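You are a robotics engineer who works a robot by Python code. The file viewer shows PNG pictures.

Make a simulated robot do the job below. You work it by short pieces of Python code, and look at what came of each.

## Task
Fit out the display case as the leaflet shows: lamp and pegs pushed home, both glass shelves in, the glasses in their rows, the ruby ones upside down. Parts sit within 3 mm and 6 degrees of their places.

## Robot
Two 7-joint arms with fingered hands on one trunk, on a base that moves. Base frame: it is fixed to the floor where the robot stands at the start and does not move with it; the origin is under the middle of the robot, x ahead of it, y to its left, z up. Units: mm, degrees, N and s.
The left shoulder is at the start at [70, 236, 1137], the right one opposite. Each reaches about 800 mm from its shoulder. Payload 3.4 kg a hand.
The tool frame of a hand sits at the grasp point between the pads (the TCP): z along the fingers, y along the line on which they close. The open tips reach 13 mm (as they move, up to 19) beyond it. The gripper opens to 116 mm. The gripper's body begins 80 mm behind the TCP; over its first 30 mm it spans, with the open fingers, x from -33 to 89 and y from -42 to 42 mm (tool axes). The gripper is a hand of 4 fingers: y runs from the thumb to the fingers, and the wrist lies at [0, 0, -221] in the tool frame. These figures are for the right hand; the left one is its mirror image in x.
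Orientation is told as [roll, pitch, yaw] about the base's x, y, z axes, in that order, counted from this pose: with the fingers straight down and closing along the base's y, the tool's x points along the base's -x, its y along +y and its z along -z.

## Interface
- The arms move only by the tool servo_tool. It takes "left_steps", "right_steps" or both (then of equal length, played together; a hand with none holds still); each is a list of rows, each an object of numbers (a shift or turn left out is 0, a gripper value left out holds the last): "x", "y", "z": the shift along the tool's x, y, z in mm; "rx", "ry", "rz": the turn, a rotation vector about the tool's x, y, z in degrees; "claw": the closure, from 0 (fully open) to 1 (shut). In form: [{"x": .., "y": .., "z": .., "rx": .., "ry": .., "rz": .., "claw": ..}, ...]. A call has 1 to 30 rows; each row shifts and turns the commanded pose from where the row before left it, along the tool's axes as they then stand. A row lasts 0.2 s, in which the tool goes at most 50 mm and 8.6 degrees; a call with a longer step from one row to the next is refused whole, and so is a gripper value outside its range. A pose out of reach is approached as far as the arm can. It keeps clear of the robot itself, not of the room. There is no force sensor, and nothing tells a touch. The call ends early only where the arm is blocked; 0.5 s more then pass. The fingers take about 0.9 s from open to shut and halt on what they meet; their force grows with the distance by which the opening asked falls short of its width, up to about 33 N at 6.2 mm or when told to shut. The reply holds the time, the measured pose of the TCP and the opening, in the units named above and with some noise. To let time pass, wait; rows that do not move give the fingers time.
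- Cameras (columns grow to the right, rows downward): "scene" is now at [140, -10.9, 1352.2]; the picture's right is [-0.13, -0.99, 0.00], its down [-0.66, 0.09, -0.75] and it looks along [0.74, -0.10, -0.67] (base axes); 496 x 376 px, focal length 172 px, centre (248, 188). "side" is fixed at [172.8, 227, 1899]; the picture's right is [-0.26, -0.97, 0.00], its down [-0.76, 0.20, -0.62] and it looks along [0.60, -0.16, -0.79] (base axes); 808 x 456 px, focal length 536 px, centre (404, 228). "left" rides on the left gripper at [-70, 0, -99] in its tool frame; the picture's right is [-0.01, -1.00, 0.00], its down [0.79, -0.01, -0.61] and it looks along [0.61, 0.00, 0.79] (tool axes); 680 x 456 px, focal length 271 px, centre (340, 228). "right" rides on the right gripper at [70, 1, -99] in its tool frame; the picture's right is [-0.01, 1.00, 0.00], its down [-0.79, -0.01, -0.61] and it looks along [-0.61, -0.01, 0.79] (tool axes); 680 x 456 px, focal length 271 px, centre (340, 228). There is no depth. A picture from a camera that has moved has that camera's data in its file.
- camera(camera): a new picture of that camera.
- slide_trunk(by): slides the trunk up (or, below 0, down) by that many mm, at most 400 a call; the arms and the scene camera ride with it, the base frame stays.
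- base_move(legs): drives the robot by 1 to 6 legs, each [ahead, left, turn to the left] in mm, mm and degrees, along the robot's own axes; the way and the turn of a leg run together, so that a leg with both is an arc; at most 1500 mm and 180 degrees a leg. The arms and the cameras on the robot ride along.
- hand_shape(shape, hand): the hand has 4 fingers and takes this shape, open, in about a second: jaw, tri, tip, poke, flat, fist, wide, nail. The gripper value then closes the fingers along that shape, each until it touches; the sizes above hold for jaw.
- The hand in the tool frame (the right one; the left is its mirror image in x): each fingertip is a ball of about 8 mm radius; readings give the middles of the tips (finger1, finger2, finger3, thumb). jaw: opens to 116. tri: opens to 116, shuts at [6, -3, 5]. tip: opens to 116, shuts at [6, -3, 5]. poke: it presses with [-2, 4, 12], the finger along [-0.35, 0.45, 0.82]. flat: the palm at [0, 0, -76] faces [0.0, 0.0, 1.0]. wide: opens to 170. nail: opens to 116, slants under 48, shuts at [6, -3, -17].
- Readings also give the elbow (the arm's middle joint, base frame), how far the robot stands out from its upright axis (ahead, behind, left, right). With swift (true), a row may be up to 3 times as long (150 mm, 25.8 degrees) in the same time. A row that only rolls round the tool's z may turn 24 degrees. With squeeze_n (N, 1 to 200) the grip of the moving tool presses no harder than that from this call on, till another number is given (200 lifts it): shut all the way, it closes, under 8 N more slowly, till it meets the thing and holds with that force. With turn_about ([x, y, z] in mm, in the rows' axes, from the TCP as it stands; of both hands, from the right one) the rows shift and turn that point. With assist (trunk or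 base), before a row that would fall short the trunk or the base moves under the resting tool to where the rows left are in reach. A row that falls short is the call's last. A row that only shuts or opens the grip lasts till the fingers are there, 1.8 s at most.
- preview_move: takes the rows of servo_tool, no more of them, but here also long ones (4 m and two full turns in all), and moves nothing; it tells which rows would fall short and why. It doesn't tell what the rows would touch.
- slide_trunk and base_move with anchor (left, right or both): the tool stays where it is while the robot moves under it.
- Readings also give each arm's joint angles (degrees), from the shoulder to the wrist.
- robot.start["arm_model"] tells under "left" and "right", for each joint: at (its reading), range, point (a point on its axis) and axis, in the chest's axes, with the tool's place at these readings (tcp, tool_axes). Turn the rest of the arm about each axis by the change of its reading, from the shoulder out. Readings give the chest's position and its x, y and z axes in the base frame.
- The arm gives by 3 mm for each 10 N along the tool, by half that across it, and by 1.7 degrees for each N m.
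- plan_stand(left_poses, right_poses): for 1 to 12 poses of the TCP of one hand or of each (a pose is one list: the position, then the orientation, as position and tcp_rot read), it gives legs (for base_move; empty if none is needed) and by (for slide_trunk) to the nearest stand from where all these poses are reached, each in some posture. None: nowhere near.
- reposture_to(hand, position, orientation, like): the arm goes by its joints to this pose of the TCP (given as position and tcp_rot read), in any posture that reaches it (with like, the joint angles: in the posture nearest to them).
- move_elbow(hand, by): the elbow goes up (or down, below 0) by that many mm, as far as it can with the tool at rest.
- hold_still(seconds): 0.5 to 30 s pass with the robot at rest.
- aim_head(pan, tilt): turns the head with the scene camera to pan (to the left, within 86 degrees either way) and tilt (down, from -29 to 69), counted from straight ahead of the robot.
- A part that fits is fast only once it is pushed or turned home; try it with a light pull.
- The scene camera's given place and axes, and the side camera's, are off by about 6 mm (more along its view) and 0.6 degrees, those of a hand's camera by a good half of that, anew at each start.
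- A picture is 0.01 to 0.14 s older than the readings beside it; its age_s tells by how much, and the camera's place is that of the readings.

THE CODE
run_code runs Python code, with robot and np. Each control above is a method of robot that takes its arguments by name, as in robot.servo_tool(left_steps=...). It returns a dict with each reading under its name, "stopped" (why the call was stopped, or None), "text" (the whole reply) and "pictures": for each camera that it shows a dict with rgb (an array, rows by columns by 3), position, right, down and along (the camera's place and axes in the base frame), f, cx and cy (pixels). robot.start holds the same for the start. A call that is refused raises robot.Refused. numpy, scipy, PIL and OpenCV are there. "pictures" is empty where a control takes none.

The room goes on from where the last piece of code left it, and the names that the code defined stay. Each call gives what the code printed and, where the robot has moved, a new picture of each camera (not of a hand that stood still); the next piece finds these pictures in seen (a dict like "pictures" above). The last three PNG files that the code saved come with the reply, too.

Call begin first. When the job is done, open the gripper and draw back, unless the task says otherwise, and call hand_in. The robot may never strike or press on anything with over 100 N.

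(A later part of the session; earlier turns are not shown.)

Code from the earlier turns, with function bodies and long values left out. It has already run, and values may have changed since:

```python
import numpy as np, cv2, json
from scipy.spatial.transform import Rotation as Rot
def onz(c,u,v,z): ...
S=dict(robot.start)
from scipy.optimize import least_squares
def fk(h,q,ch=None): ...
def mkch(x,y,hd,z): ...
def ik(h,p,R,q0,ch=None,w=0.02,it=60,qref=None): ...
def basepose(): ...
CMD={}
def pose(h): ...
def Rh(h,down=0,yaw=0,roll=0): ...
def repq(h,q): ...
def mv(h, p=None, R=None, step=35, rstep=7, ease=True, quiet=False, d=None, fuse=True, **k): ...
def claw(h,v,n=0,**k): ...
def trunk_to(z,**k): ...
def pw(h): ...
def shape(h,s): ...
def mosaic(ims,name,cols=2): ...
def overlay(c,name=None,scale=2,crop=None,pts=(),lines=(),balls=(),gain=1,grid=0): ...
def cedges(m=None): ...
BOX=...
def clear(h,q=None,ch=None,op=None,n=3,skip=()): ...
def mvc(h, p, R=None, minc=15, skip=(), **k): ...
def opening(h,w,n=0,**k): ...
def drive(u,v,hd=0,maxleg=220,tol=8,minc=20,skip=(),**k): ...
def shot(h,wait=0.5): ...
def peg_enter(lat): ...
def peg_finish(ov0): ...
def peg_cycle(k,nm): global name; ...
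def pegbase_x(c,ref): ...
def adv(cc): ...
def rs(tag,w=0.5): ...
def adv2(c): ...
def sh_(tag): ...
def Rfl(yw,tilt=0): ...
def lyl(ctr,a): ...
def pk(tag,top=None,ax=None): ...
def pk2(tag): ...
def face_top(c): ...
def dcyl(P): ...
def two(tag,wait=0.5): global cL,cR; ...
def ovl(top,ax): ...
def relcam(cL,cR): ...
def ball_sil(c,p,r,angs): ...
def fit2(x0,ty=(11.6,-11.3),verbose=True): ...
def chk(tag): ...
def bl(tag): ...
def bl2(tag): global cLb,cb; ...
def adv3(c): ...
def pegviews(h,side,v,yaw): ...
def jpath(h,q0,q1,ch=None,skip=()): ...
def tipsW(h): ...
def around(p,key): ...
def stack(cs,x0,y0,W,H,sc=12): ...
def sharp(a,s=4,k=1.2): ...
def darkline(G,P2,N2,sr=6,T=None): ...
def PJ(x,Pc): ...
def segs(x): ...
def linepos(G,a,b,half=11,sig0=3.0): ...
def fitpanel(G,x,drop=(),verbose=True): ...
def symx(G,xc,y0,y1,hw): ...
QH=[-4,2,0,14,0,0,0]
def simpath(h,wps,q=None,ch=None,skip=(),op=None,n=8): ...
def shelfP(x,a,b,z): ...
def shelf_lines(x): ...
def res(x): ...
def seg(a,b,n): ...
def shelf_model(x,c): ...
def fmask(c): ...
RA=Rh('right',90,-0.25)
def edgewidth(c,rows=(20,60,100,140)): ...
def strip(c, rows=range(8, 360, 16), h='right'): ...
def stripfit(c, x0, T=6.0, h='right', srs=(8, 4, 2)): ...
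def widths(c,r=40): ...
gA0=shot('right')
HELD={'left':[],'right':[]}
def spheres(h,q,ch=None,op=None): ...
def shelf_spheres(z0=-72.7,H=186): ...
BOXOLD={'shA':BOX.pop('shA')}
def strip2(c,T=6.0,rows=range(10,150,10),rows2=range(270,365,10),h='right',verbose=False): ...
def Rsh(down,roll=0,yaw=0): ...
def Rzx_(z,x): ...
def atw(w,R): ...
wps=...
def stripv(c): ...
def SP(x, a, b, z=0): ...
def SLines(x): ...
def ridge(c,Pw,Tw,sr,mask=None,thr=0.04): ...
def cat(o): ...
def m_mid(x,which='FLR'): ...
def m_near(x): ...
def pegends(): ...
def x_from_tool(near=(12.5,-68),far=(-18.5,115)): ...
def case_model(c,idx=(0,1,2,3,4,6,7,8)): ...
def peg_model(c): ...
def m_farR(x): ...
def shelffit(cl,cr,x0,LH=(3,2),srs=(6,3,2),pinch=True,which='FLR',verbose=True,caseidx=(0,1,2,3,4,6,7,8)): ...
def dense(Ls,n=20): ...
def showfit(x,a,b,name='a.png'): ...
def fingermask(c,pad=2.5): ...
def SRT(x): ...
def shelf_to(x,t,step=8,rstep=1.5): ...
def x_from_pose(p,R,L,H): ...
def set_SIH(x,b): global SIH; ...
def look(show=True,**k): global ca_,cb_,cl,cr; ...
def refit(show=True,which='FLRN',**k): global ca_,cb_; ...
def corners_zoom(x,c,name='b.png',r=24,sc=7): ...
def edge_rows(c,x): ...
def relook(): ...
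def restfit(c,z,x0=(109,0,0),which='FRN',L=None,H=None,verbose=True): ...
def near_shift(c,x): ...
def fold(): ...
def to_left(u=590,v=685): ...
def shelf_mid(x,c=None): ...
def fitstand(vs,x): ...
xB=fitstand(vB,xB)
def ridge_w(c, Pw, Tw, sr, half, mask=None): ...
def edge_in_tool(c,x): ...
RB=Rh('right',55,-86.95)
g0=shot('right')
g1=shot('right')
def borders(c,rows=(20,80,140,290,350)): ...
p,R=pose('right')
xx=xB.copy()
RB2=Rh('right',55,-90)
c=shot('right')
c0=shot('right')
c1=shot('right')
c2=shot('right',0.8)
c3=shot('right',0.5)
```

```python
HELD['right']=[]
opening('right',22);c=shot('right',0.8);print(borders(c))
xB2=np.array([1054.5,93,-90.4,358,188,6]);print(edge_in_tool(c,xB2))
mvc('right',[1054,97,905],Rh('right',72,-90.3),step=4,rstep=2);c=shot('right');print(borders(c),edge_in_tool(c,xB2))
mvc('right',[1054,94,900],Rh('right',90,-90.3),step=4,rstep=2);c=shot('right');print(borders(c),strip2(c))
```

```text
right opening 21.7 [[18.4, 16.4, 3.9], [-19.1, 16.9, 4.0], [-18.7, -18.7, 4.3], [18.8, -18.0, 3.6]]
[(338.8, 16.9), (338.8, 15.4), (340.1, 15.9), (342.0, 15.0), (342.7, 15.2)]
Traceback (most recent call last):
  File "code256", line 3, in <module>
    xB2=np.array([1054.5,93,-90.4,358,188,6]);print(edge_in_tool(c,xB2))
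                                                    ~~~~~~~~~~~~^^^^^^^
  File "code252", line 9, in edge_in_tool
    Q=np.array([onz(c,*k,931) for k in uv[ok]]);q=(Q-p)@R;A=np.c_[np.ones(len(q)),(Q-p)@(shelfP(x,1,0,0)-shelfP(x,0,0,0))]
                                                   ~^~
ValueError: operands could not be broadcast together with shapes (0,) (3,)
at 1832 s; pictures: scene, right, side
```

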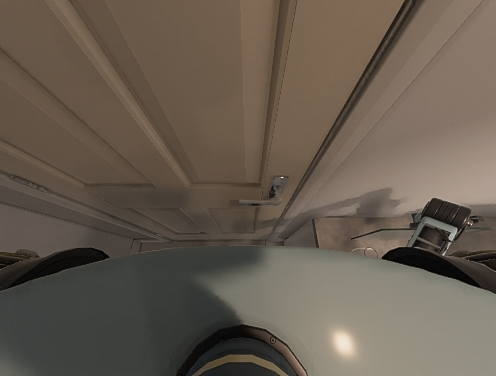

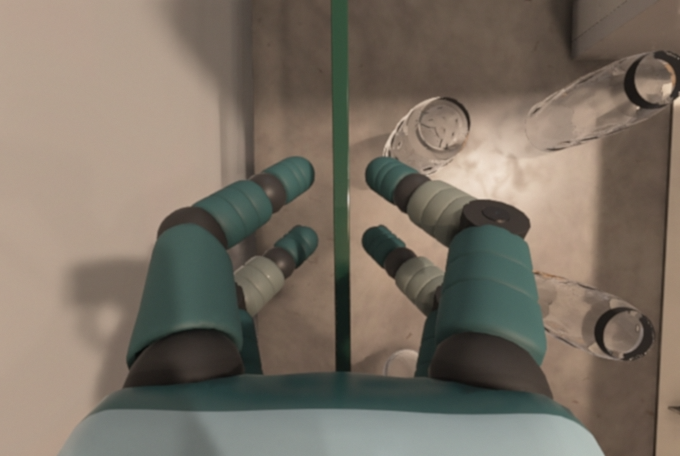

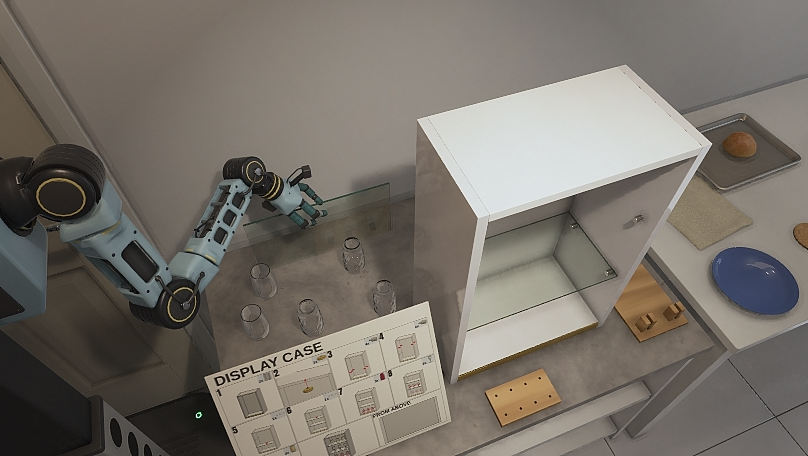

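```python
def edge_direct(c,rows=(20,50,80,110,140,290,320,350)):
    b=borders(c,rows);Q=np.array([onz(c,k[0],r,931) for k,r in zip(b,rows) if k]);p,R=c['tool']
    co=least_squares(lambda y:y[0]+y[1]*(Q[:,1]-p[1])-Q[:,0],[p[0],0],loss='cauchy',f_scale=0.2).x
    return round(co[0]-p[0],2),round(-90-np.degrees(co[1]),2)
du,yw=edge_direct(c);print(du,yw)
mv('right',CMD['right'][0]+[du,0,0],Rh('right',55,yw),step=2,rstep=1)
mvc('right',CMD['right'][0]+[0,-3,0],Rh('right',72,yw),step=4,rstep=2);c=shot('right');du,yw2=edge_direct(c);print(du,yw2)
mvc('right',CMD['right'][0]+[du,-3,-4],Rh('right',90,yw),step=4,rstep=2);c=shot('right');print(edge_direct(c),strip2(c))
```

```text
-2.47 -89.31
right -> [1051.53  100.    904.5 ] err [0.2 1.2 0.6] [-0.2   0.08 -0.25] q [-19   5  45 113  -9 -79 140] open 22.2
right -> [1051.53   97.    904.5 ] err [ 0.9  1.9 -0.1] [-0.3  -0.   -0.09] q [-13  13  52 106   7 -94 132] open 22.2
   clear [(32, 'wrist', 'wall'), (57, 'tip', 'ru1'), (107, 'elbow', 'leaf7')] elbow [ 846.  386. 1051.]
-1.03 -89.38
right -> [1050.5   94.   900.5] err [ 0.5 -0.1  0.1] [-0.3  -0.1  -0.09] q [  -6   22   58   90   17 -105  125] open 22.2
   clear [(35, 'wrist', 'wall'), (45, 'tip', 'ru1'), (125, 'tip', 'am1')] elbow [ 879.  347. 1064.]
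(np.float64(1.27), np.float64(-89.34)) y@60 -2.50 yaw 0.12 z@60 -19.92 slope -0.0 res 2.74
at 1839 s; pictures: scene, right, side
```

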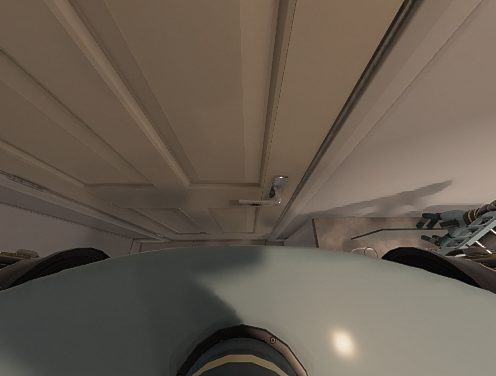

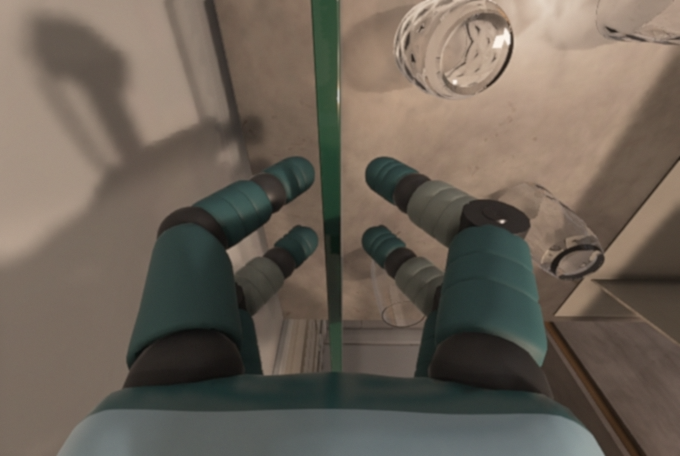

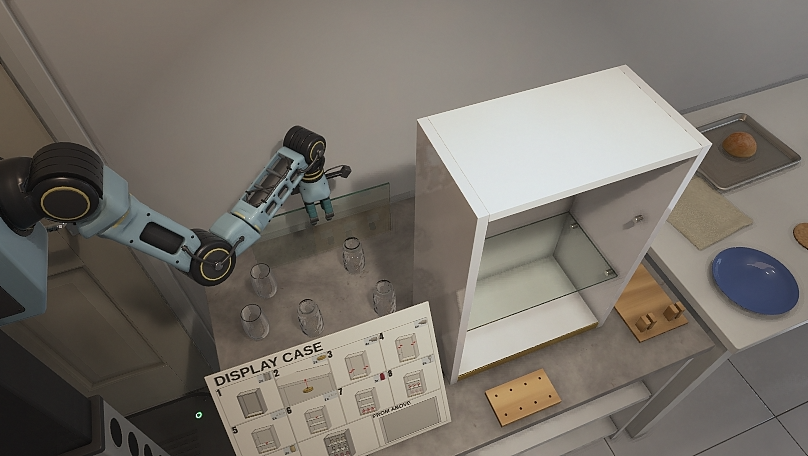

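```python
mv('right',d=[1.0,0,-31],step=6);c=shot('right');y,z=stripv(c)
assert -67<z<-57
mv('right',d=[-y*0.8,0,-(72.3+z)],step=3);c=shot('right');y,z=stripv(c)
assert -75<z<-70
opening('right',9);claw('right',1,squeeze_n=200);stripv(shot('right'))
mv('right',d=[0,0,15],step=4);stripv(shot('right'))
HELD['right']=shelf_spheres(-72.7,188)
def wpB(p,yw): return (p,Rh('right',90,yw))
wpsB=[wpB([1052,94,990],-89.3),wpB([990,200,990],-70),wpB([930,330,990],-30),wpB([905,400,990],0)]
for zc_ in (1310,1430): simpath('right',wpsB,ch=mkch(*basepose(),zc_),q=ik('right',*CMD['right'],S['right_joint angles'],mkch(*basepose(),zc_))[0],skip=('table',))
```

```text
right -> [1051.5   94.   869.5] err [ 1.5  1.  -0.4] [-0.2  -0.   -0.09] q [  -6   22   56   85   17 -100  125] open 22.2
1841.8 y@60 -0.40 yaw -0.43 z@60 -56.60 slope 2.9 res 0.18
Traceback (most recent call last):
  File "code258", line 2, in <module>
    assert -67<z<-57
           ^^^^^^^^^
AssertionError
at 1842 s; pictures: scene, right, side
```

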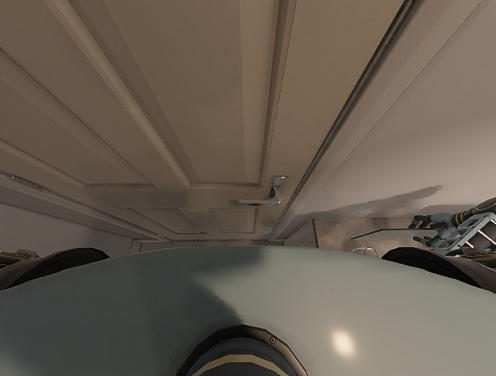

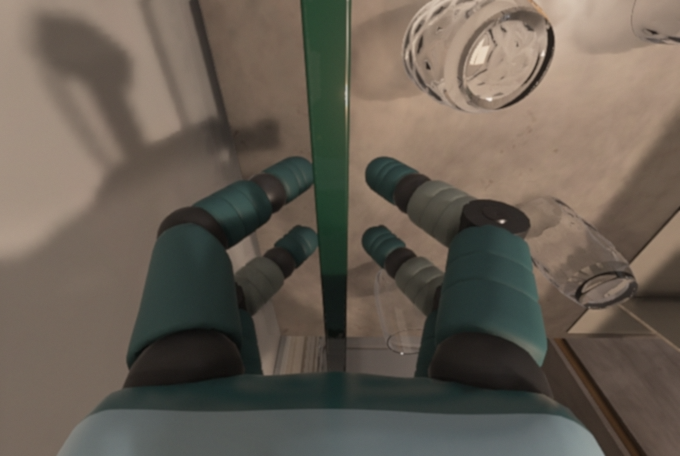

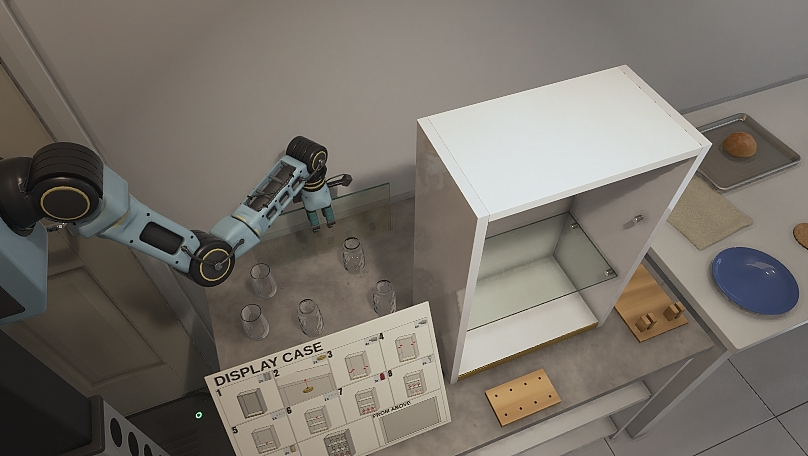

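```python
mv('right',d=[0.2,0,-11.5],step=3);c=shot('right');y,z=stripv(c);print(borders(c,(10,40)),borders(gA0,(10,40)))
assert -75<z<-67
opening('right',9);claw('right',1,squeeze_n=200);stripv(shot('right'))
mv('right',d=[0,0,15],step=4);stripv(shot('right'))
HELD['right']=shelf_spheres(-72.7,188)
def wpB(p,yw): return (p,Rh('right',90,yw))
wpsB=[wpB([1052,94,990],-89.3),wpB([1000,200,990],-70),wpB([930,330,990],-30),wpB([925,380,990],0)]
for zc_ in (1310,1430): simpath('right',wpsB,ch=mkch(*basepose(),zc_),q=ik('right',*CMD['right'],S['right_joint angles'],mkch(*basepose(),zc_))[0],skip=('table',))
```

```text
right -> [1051.7   94.   858. ] err [0.8 0.3 0.7] [-0.2  -0.   -0.19] q [ -6  22  56  84  17 -98 125] open 22.2
1843.9 y@60 0.23 yaw -0.42 z@60 -69.13 slope 2.8 res 0.11
[(324.4, 67.5), (323.3, 60.1)] [(319.5, 73.4), (320.7, 69.5)]
right opening 10.4 [[18.8, 9.6, 2.5], [-19.6, 8.6, 2.3], [-18.9, -9.0, 3.0], [19.2, -9.2, 3.7]]
right opening 9.8 [[18.5, 8.4, 2.3], [-18.9, 8.4, 1.4], [-19.4, -8.2, 2.1], [19.1, -7.6, 2.2]]
1847.4 y@60 0.78 yaw -0.30 z@60 -70.18 slope 2.6 res 0.19
right -> [1051.7   94.   873. ] err [ 0.6  1.1 -0.3] [ 0.   -0.1  -0.19] q [  -6   22   57   86   17 -101  125] open 9.7
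1849.4 y@60 1.23 yaw -0.13 z@60 -69.77 slope 2.6 res 0.16
[1052.   94.  990.] e 0.0 q [ -18.   36.   57.   98.   38. -114.  139.] elbow [ 845.  293. 1109.] (31, 'wrist', 'wall')
[1000.  200.  990.] e 0.0 q [ -37.   22.   60.  127.   47. -114.  133.] elbow [ 756.  350. 1106.] (30, 'held', 'am1')
[930. 330. 990.] e 43.0 q [ -65.   13.   57.  143.   62. -100.  103.] elbow [ 663.  388. 1185.] (8, 'held', 'am1')
[925. 380. 990.] e 72.1 q [ -65.   15.   51.  143.   63. -100.   78.] elbow [ 667.  381. 1184.] (7, 'held', 'am1')
[1052.   94.  990.] e 0.0 q [  -6.   23.   57.   84.   18. -100.  125.] elbow [ 884.  347. 1186.] (31, 'wrist', 'wall')
[1000.  200.  990.] e 0.0 q [ -23.    5.   55.  113.   22. -102.  113.] elbow [ 802.  429. 1175.] (30, 'held', 'am1')
[930. 330. 990.] e 0.0 q [-52. -13.  40. 137.  24. -88.  84.] elbow [ 692.  517. 1247.] (30, 'held', 'am1')
[925. 380. 990.] e 0.0 q [-64. -10.  27. 143.  20. -80.  66.] elbow [ 660.  509. 1288.] (21, 'held', 'frame')
at 1849 s; pictures: scene, right, side
```

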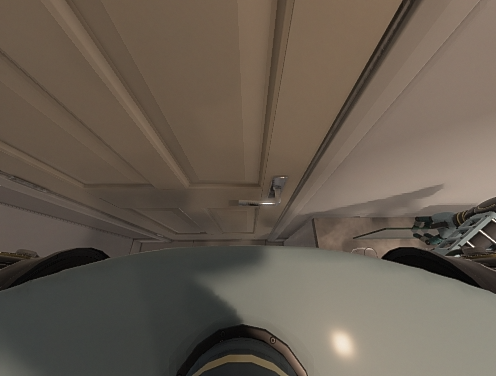

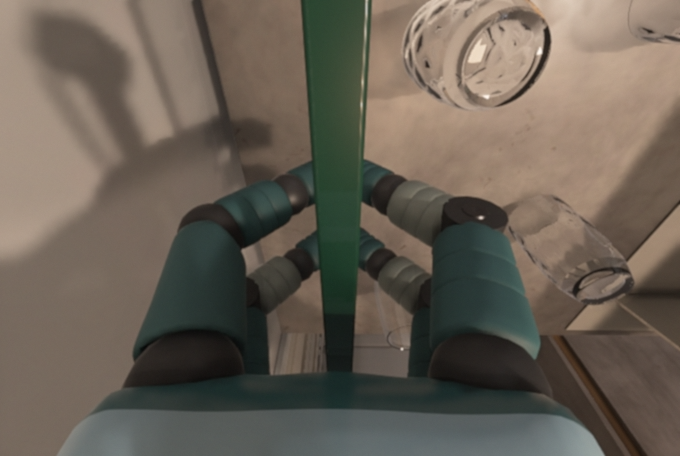

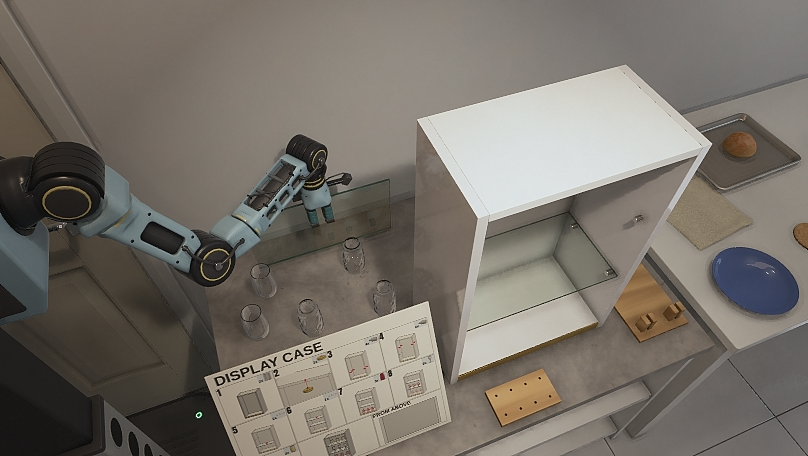

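```python
mv('right',d=[0,0,-15.5],step=3)
opening('right',19);mv('right',d=[-0.5,0,-2.7],step=2);stripv(shot('right'))
opening('right',9);claw('right',1,squeeze_n=200);stripv(shot('right'))
mv('right',d=[0,0,22],step=5);stripv(shot('right',0))
trunk_to(1430);print(pw('right'),clear('right'))
mvc('right',[1000,200,1000],Rh('right',90,-70),step=20,rstep=4)
mvc('right',[950,290,1000],Rh('right',90,-38),step=20,rstep=4);stripv(shot('right',0))
```

```text
right -> [1051.7   94.   857.5] err [ 0.5 -0.5 -0.1] [-0.1  -0.1  -0.19] q [ -6  21  56  84  17 -98 125] open 9.8
right opening 19.7 [[19.1, 17.2, 4.6], [-19.4, 17.6, 4.5], [-19.4, -17.0, 4.3], [19.2, -17.8, 4.5]]
right -> [1051.2   94.   854.8] err [ 0.5 -0.1  0.3] [-0.2  -0.1  -0.19] q [ -6  21  56  83  17 -98 124] open 19.7
1855.3 y@60 -0.76 yaw -0.46 z@60 -73.01 slope 2.7 res 0.14
right opening 10.4 [[18.9, 7.4, 1.7], [-19.0, 8.7, 3.7], [-19.3, -10.3, 3.3], [18.7, -10.0, 2.8]]
right opening 10.3 [[18.8, 7.0, 1.3], [-18.9, 6.8, 1.4], [-18.5, -8.6, 1.7], [18.6, -7.8, 1.7]]
1858.5 y@60 0.47 yaw -0.41 z@60 -74.08 slope 2.6 res 0.09
right -> [1051.2   94.   876.8] err [ 0.6 -0.6  1.2] [ 0.   -0.1  -0.29] q [  -6   22   57   87   17 -102  125] open 10.3
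1861.1 y@60 -0.05 yaw -0.59 z@60 -73.81 slope 2.7 res 0.21
chest [ 822.94  705.37 1429.  ]
[1051.11   93.21  997.6 ] [(33, 'wrist', 'wall'), (51, 'held', 'am1'), (53, 'held', 'ru1')]
right -> [1000.  200. 1000.] err [ 1.9 -0.8  0.5] [-0.03  0.09 -0.  ] q [ -24    5   55  116   22 -104  114] open 10.3
   clear [(41, 'held', 'am1'), (52, 'held', 'ru1'), (56, 'held', 'am2')] elbow [ 798.  424. 1174.]
right -> [ 950.  290. 1000.] err [-0.2  0.5 -0.9] [0.09 0.44 0.1 ] q [-44  -7  46 134  26 -96  91] open 10.3
   clear [(39, 'held', 'am1'), (39, 'held', 'am2'), (54, 'held', 'wall')] elbow [ 715.  481. 1219.]
1868.8 y@60 -0.94 yaw -1.34 z@60 -72.16 slope 4.8 res 0.21
at 1869 s; pictures: scene, right, left, side
```

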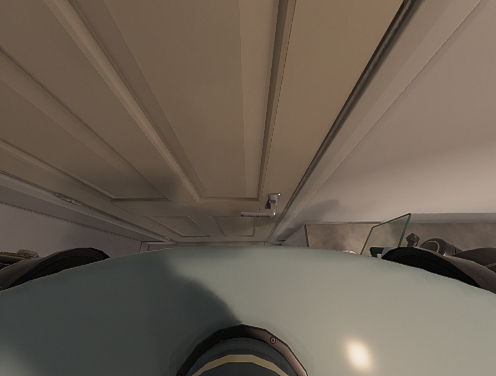

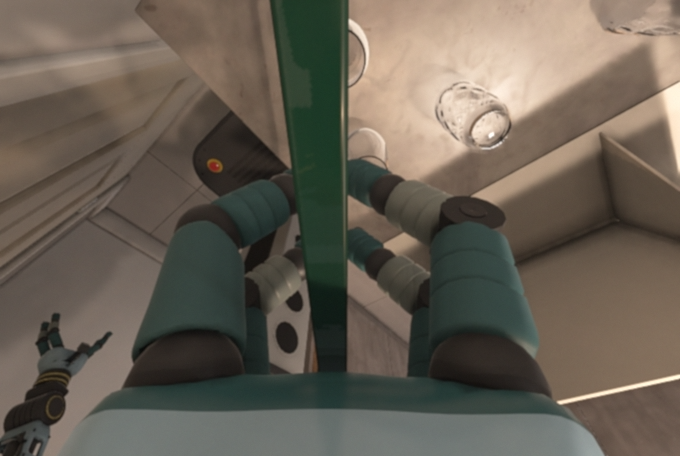

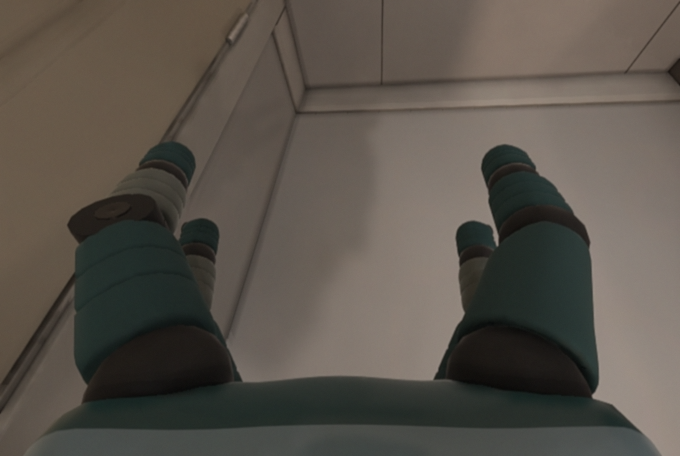

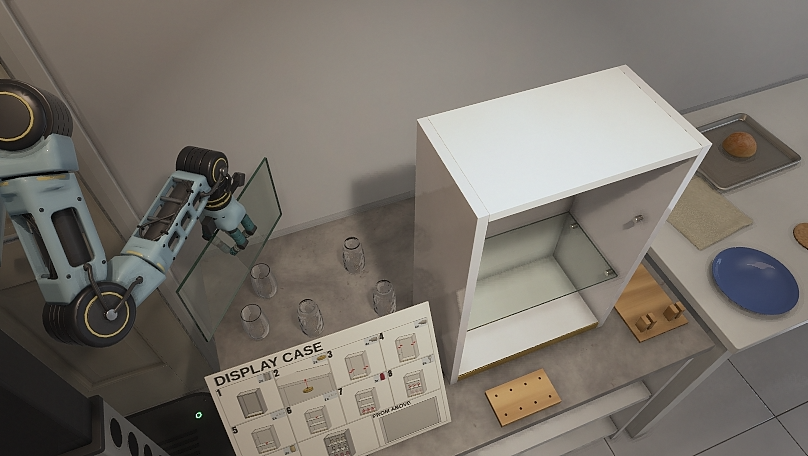

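```python
drive(600,695,0,anchor='right');print(pw('right'),S['right_joint angles'],clear('right'))
mvc('right',[920,380,995],Rh('right',90,-5),step=20,rstep=4)
mvc('right',[905,495,960],RA,step=20,rstep=4)
mvc('right',[905,495,905],RA,step=20,rstep=4)
repq('left',QH);print(S['stands out']);stripv(shot('right',0))
drive(450,688,0);drive(300,676,0);drive(100,667,0);drive(-260,668,0);stripv(shot('right',0))
drive(-260,-100,0);stripv(shot('right',0))
```

```text
base [598.9 695.3   0.5] legs 2 t 1874.9 clear (999,)
[951.01 290.61 998.  ] [-4.9, 8.7, 24.3, 108.0, 10.2, -106.6, 107.4] [(38, 'held', 'am1'), (38, 'held', 'am2'), (53, 'held', 'wall')]
right -> [920. 380. 995.] err [-0.6 -0.5  0.7] [-0.29  0.13 -0.1 ] q [ -16    9   10  121   12 -106   91] open 9.8
   clear [(39, 'held', 'frame'), (41, 'held', 'leaf7'), (48, 'held', 'wall')] elbow [ 619.  405. 1161.]
right -> [905. 495. 960.] err [0.8 1.4 0.8] [-0.1   0.2  -0.25] q [-20   3  -9 119   0 -99 100] open 9.9
   clear [(34, 'held', 'frame'), (64, 'held', 'wall'), (92, 'held', 'handle')] elbow [ 604.  447. 1162.]
right -> [905. 495. 905.] err [-1.7  0.5 -0.1] [-0.1   0.3  -0.25] q [-20   2  -8 108  -1 -89  99] open 9.9
   clear [(34, 'held', 'frame'), (64, 'held', 'wall'), (88, 'held', 'table')] elbow [ 604.  448. 1164.]
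left at [739.69 957.02 633.9 ] err [1.2 0.4 0. ] [ 0.1   0.14 -0.  ] q [-6.2, 2.7, -4.1, 17.9, -21.5, -1.7, 25.5]
[401.0, 263.0, 306.0, 293.0]
1883.2 y@60 -3.11 yaw -2.09 z@60 -70.56 slope 4.8 res 0.46
base [451.  683.3  -0.8] legs 1 t 1885.5 clear (40, 'held', 'frame', 'right')
base [303.4 674.8   0.2] legs 1 t 1887.7 clear (32, 'hand', 'leaf9', 'right')
base [101.9 665.    0.4] legs 1 t 1890.1 clear (25, 'box', 'cab', 'left')
base [-262.3  667.8   -0.3] legs 3 t 1894.6 clear (25, 'box', 'cab', 'left')
1894.6 y@60 -2.73 yaw -1.72 z@60 -65.36 slope 14.7 res 1.06
base [-261.8 -102.5    0.1] legs 4 t 1904.3 clear (64, 'box', 'cab', 'left')
1904.3 y@60 -2.58 yaw -1.72 z@60 -57.84 slope 24.5 res 0.25
at 1904 s; pictures: scene, right, left, side
```

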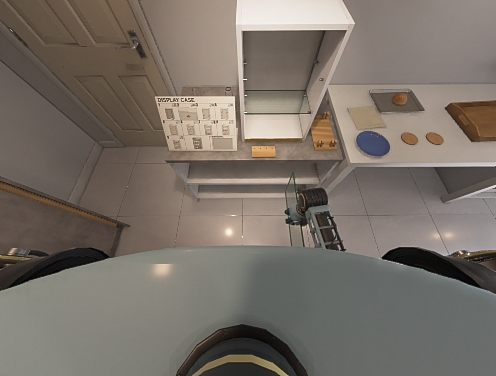

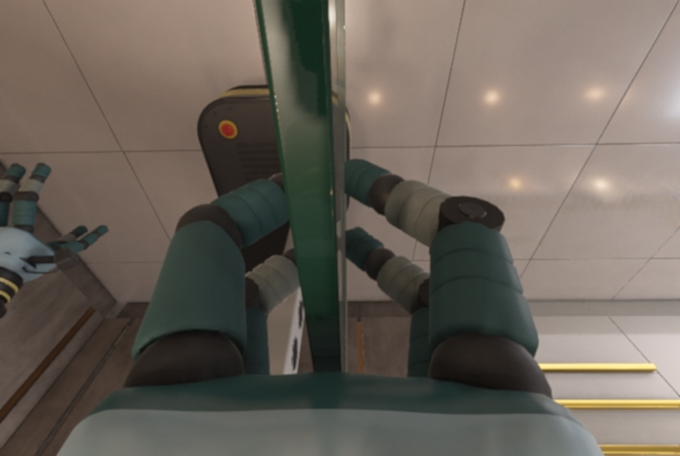

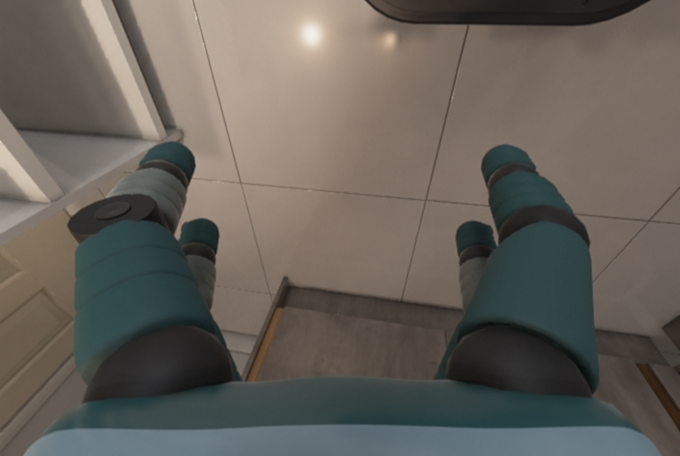

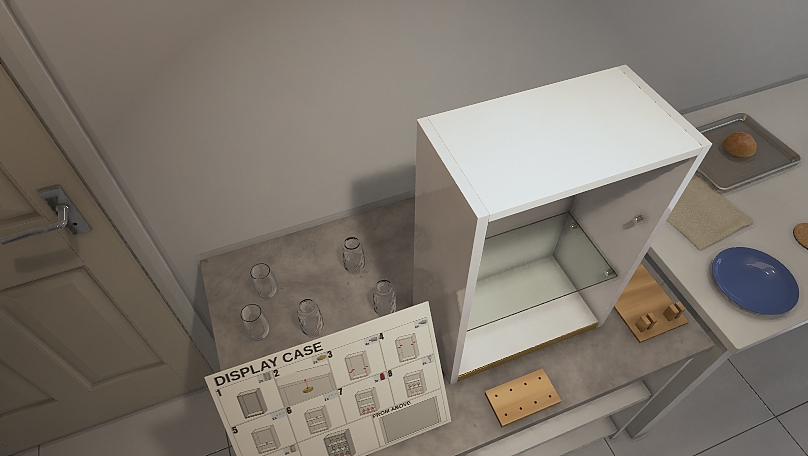

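```python
robot.aim_head(pan=-15,tilt=45)
for p,R in wps[:3]: mvc('right',p,R,step=20,rstep=4,quiet=True)
stripv(shot('right',0))
for w in wps[3:]:
    mvc('right',*w,step=14,rstep=3,quiet=True)
    y,z=stripv(shot('right',0))
    assert y<17
mvc('right',[265,-255,1345],Rsh(-11),step=14,rstep=2.5);stripv(shot('right'))
HELD['right']=[(tuple(Rot.from_euler('x',11,degrees=True).apply(np.array(a)-[0,0,3])+[0,0,3]),r) for a,r in shelf_spheres(-68,188)]
q1=[15,20,0,110,10,-40,100];print(fk('left',q1)[0],jpath('left',S['left_joint angles'],q1));repq('left',q1)
```

```text
1913.9 y@60 -1.67 yaw -0.95 z@60 -72.06 slope 1.3 res 0.15
1916.6 y@60 0.40 yaw -1.61 z@60 -70.39 slope 5.0 res 0.17
1919.9 y@60 5.01 yaw -1.27 z@60 -71.28 slope 1.1 res 0.17
1922.5 y@60 8.83 yaw -1.49 z@60 -68.91 slope 2.7 res 0.15
1924.8 y@60 11.19 yaw -1.37 z@60 -66.53 slope 4.8 res 0.16
right -> [ 265. -255. 1345.] err [ 0.1 -1.   0.2] [-0.1  0.3 -0.1] q [ -7   9 -21 134 -45 -33  41] open 10.7
   clear [(224, 'held', 'caseL'), (224, 'held', 'caseT'), (225, 'held', 'caseR')] elbow [-195. -367. 1158.]
1928.9 y@60 11.88 yaw -1.40 z@60 -66.56 slope 4.0 res 0.21
[ 391.59  206.21 1313.82] ((184, 'tip', 'table'), 195)
left at [ 391.9   206.56 1313.4 ] err [ 0.3  0.4 -0.4] [-0.02  0.32 -0.28] q [14.8, 19.0, 0.8, 110.9, 10.6, -41.0, 98.3]
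at 1932 s; pictures: scene, right, left, side
```

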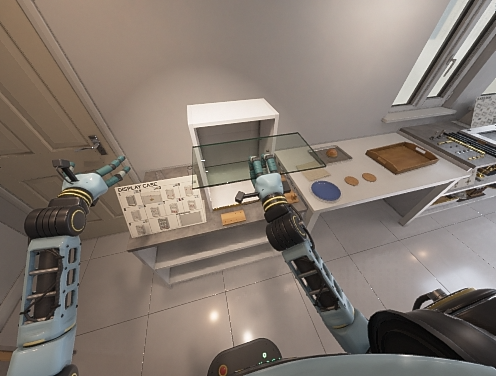

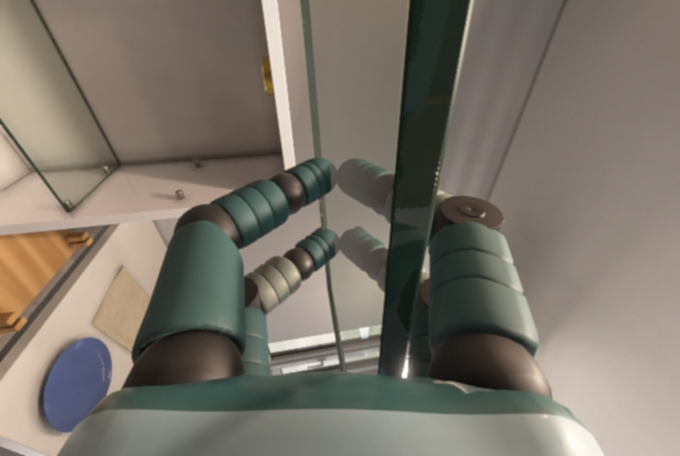

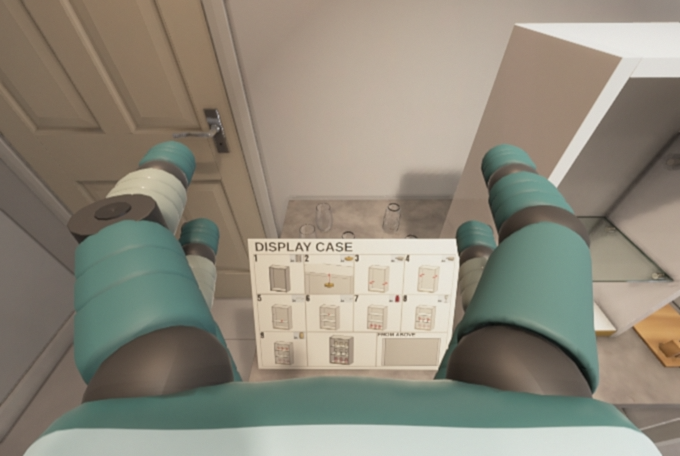

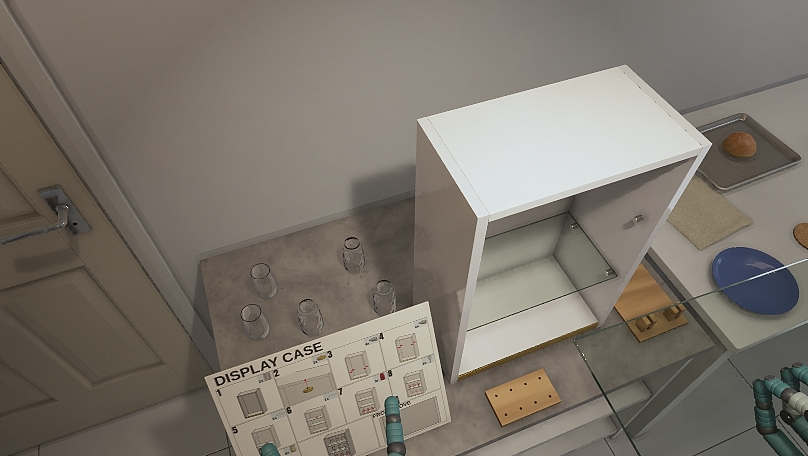

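```python
trunk_to(1235)
mvc('left',[320,100,1290],Rh('left',20,-15),step=45,rstep=8)
mvc('left',[285,-205,1312],Rh('left',24,-22),step=45,rstep=8)
shape('left','wide')
drive(-75,-100,0)
mv('right',[452,-260,1160],Rsh(-10),step=10,rstep=2)
cr=shot('right');cl=shot('left',0)
SH=188.5;SL=358
x0=x_from_tool((11,-70),(-19.5,116));print(x0)
mosaic([overlay(cl,None,1.7,lines=dense(SLines(x0)+[list(e) for e in cedges()]),crop=(0,0,680,400)),overlay(cr,None,1.7,lines=dense(SLines(x0)),crop=(0,0,680,400))],'a.png',cols=1)
```

```text
chest [-257.16 -101.64 1237.8 ]
left -> [ 320.  100. 1290.] err [ 0.1  0.2 -1.6] [-0.16 -0.06  0.22] q [ 48  22  -7 122  31 -92 103] open 115.4
   clear [(293, 'tip', 'caseL'), (293, 'tip', 'caseT'), (368, 'tip', 'pegLF2')] elbow [  18.  234. 1089.]
left -> [ 285. -205. 1312.] err [ 0.3  0.1 -2.2] [ 0.11 -0.15  0.27] q [ 70 -11 -41  98  10 -96 124] open 115.4
   clear [(270, 'tip', 'caseT'), (279, 'tip', 'caseL'), (357, 'tip', 'pegLF2')] elbow [  66.   64. 1164.]
left wide open 166.5 [[-19.5, 92.7, -12.0], [19.2, 93.1, -13.1], [18.4, -93.5, -13.6], [-19.3, -92.4, -12.3]]
base [-73.9 -99.3  -0.1] legs 1 t 1943.2 clear (33, 'held', 'caseL', 'right')
right -> [ 452. -260. 1160.] err [-1.6 -0.7  1.8] [-0.1 -0.4 -0.3] q [ -6  11 -21 136 -41 -36  39] open 10.7
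[-124.27    0.4  1161.87   -0.1     1.09   -0.66  358.    188.5 ]
at 1946 s; pictures: scene, right, left, side, a.png
```

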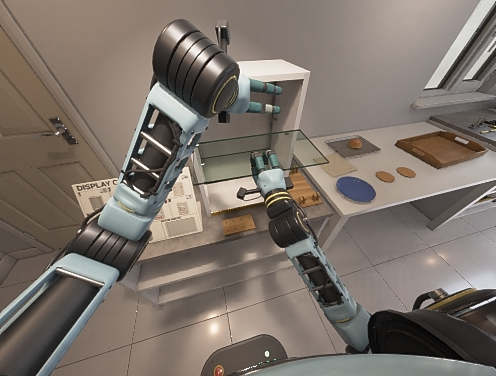

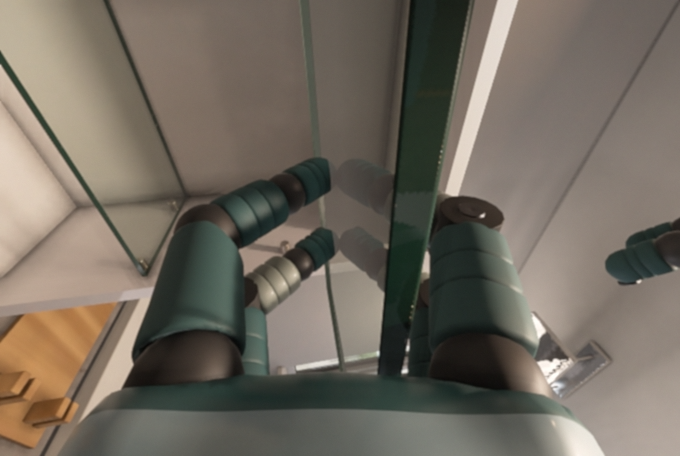

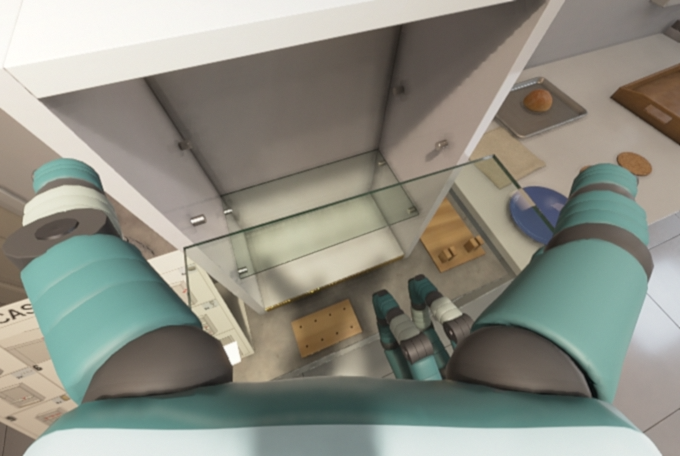

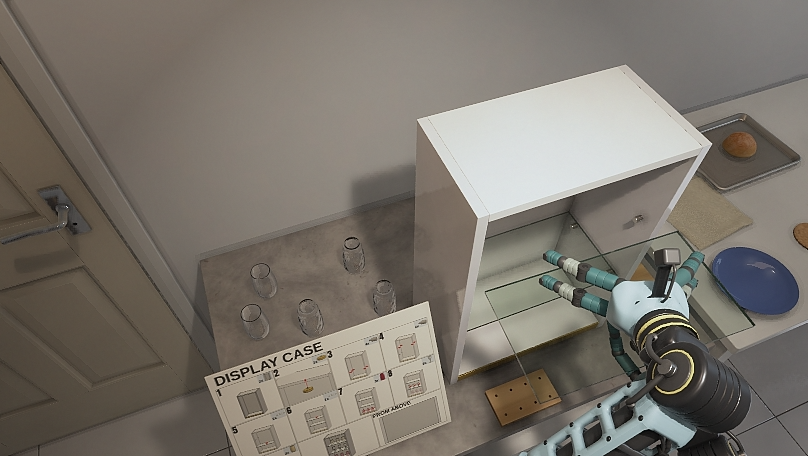

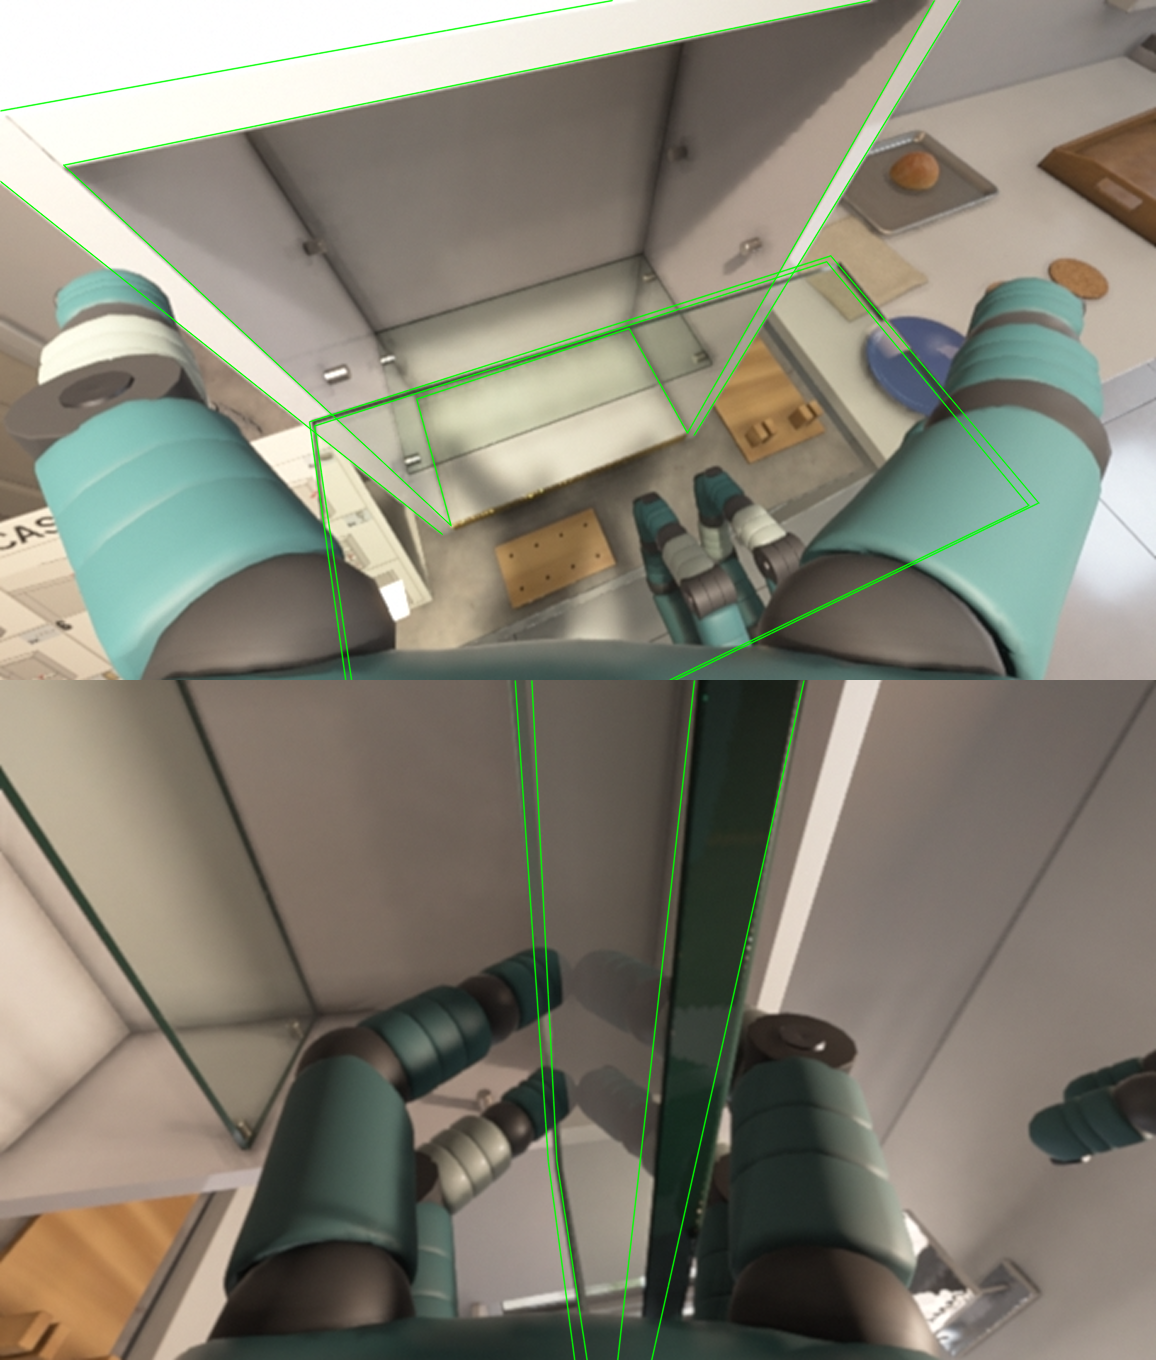

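```python
x0[3]=-1.4;x0[5]=-1.8;x0[2]-=0.7;x0[4]=0.6
xs,ca_,cb_=shelffit(cl,cr,x0,LH=(1,1),srs=(6,5,3,2));set_SIH(xs,cb_);showfit(xs,ca_,cb_,'b.png')
```

```text
{'L shelf': (64, 0.36), 'L case': (317, 0.28), 'L pegs': (29, 1.09), 'R near': (71, 0.39), 'R far': (49, 0.48), 'R right': (19, 0.23), 'R case': (72, 0.21), 'pri': (20, 0.14), 'pinch': (1, 5.21)} [[-0.23, -0.69, 0.41, 0.07, 0.02, 0.0], [-0.05, 0.07, -0.22, 0.31, 0.0, -0.21]]
shelf [-125.89    4.66 1162.61   -1.54    0.3    -2.84  358.45  188.44] 
  gaps farL 2.3 farR 2.3 nearL -7.0 nearR 11.7 depth [ -22.9  -40.7 -211.1 -228.9] z [1158.3 1167.9 1157.3 1166.9]
at 1946 s; pictures: b.png
```

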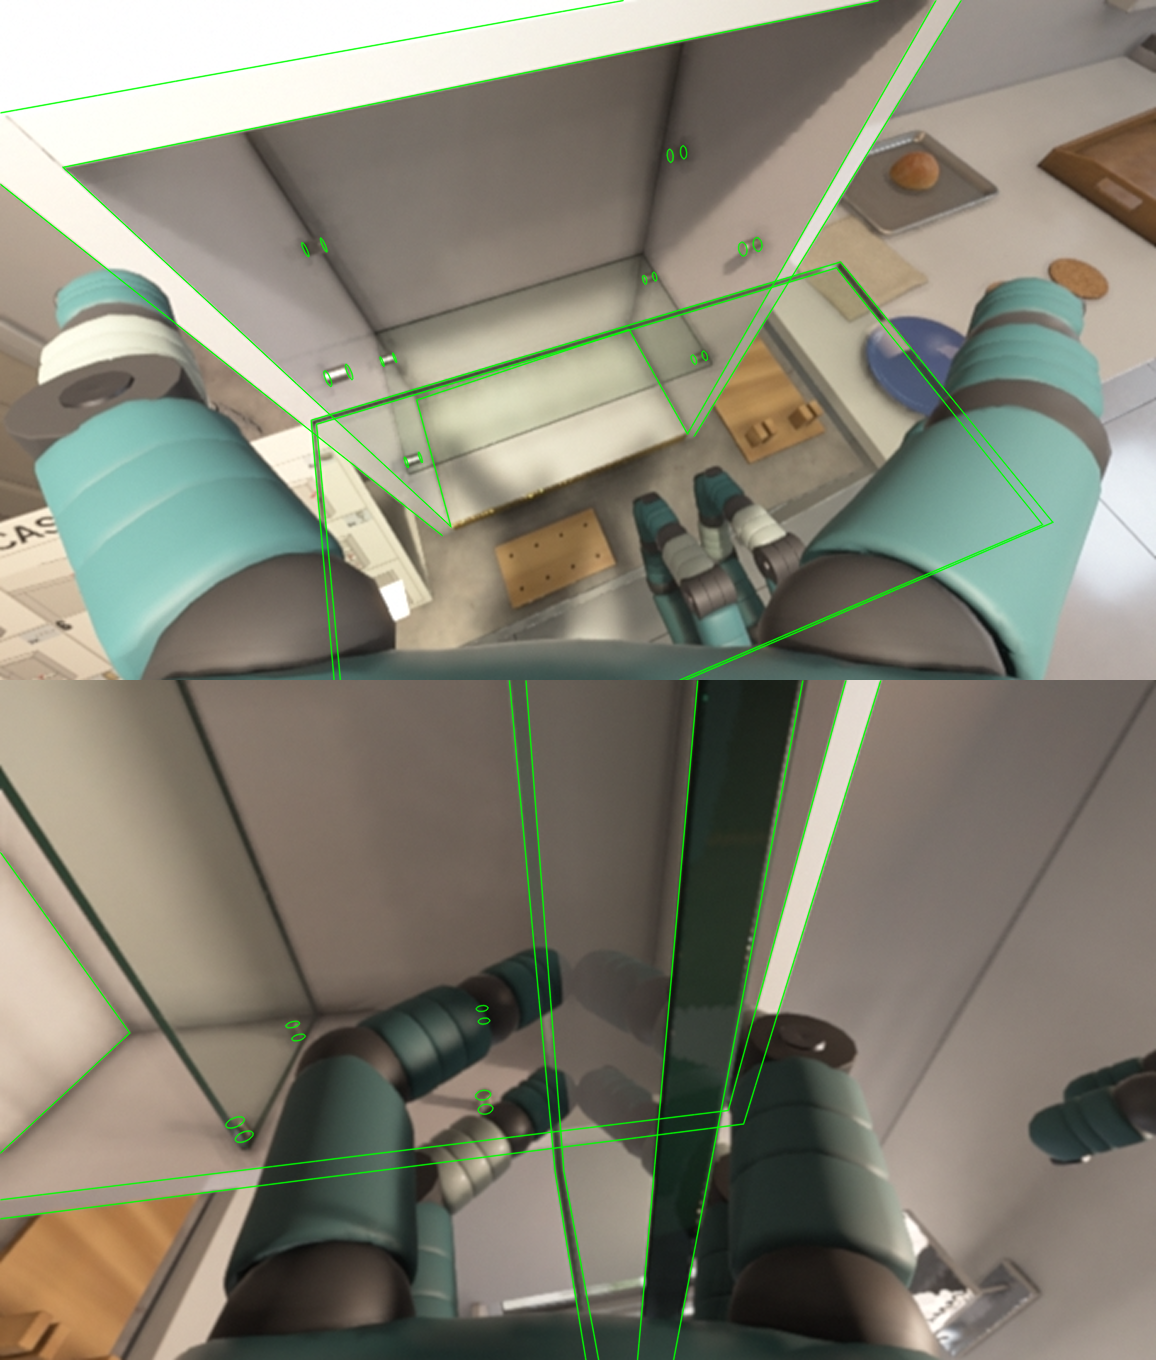

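```python
SL=358.5
xs=shelf_to(xs,[-112,0,1181,11,0.2,0]);xs=look(False,which='FLR')
assert abs(xs[1])<2.5 and abs(xs[5])<0.8
xs=shelf_to(xs,[-108,0,1181,11,0.2,0],step=3)
xs=shelf_to(xs,[-68,0,1181,11,0.2,0],step=5);xs=look()
```

```text
right -> [ 466.13 -264.91 1177.48] err [-0.9  0.   2.1] [-0.13  0.05  0.17] q [ -2   8 -18 135 -31 -37  43] open 10.7
{'L shelf': (73, 0.38), 'L case': (327, 0.25), 'L pegs': (33, 1.52), 'R near': (68, 0.43), 'R far': (50, 0.26), 'R right': (20, 0.24), 'R case': (80, 0.23), 'pri': (20, 0.25), 'pinch': (1, 4.35)} [[-0.22, -0.42, 0.49, 0.13, -0.01, 0.03], [-1.05, -0.2, 0.33, 0.05, -0.01, 0.02]]
shelf [-112.04    0.86 1179.89   11.16    0.05    0.34  358.51  188.49] 
  gaps farL 4.0 farR 6.8 nearL 5.1 nearR 5.7 depth [ -18.9  -16.7 -207.4 -205.2] z [1214.6 1145.3 1214.5 1145.1]
right -> [ 470.15 -265.63 1178.55] err [-0.5  0.6  2.1] [-0.08  0.3   0.14] q [  0   8 -18 135 -32 -38  43] open 10.7
right -> [ 510.15 -265.38 1178.55] err [-2.7  0.5  1.4] [0.02 0.31 0.14] q [  6   7 -17 126 -30 -36  43] open 10.7
{'L shelf': (94, 0.34), 'L case': (316, 0.27), 'L pegs': (33, 1.53), 'R near': (72, 0.24), 'R far': (50, 0.36), 'R right': (20, 0.27), 'R case': (76, 0.19), 'pri': (20, 0.28), 'pinch': (1, 4.35)} [[-0.48, -0.41, 0.54, 0.13, 0.01, 0.06], [-0.06, -0.16, 0.74, 0.14, 0.01, -0.12]]
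shelf [ -69.13    0.43 1181.4    10.96   -0.09   -0.19  358.51  189.09] 
  gaps farL 5.2 farR 5.4 nearL 4.6 nearR 6.0 depth [  26.    24.8 -163.1 -164.3] z [1215.3 1147.2 1215.6 1147.5]
at 1953 s; pictures: scene, right, side, a.png
```

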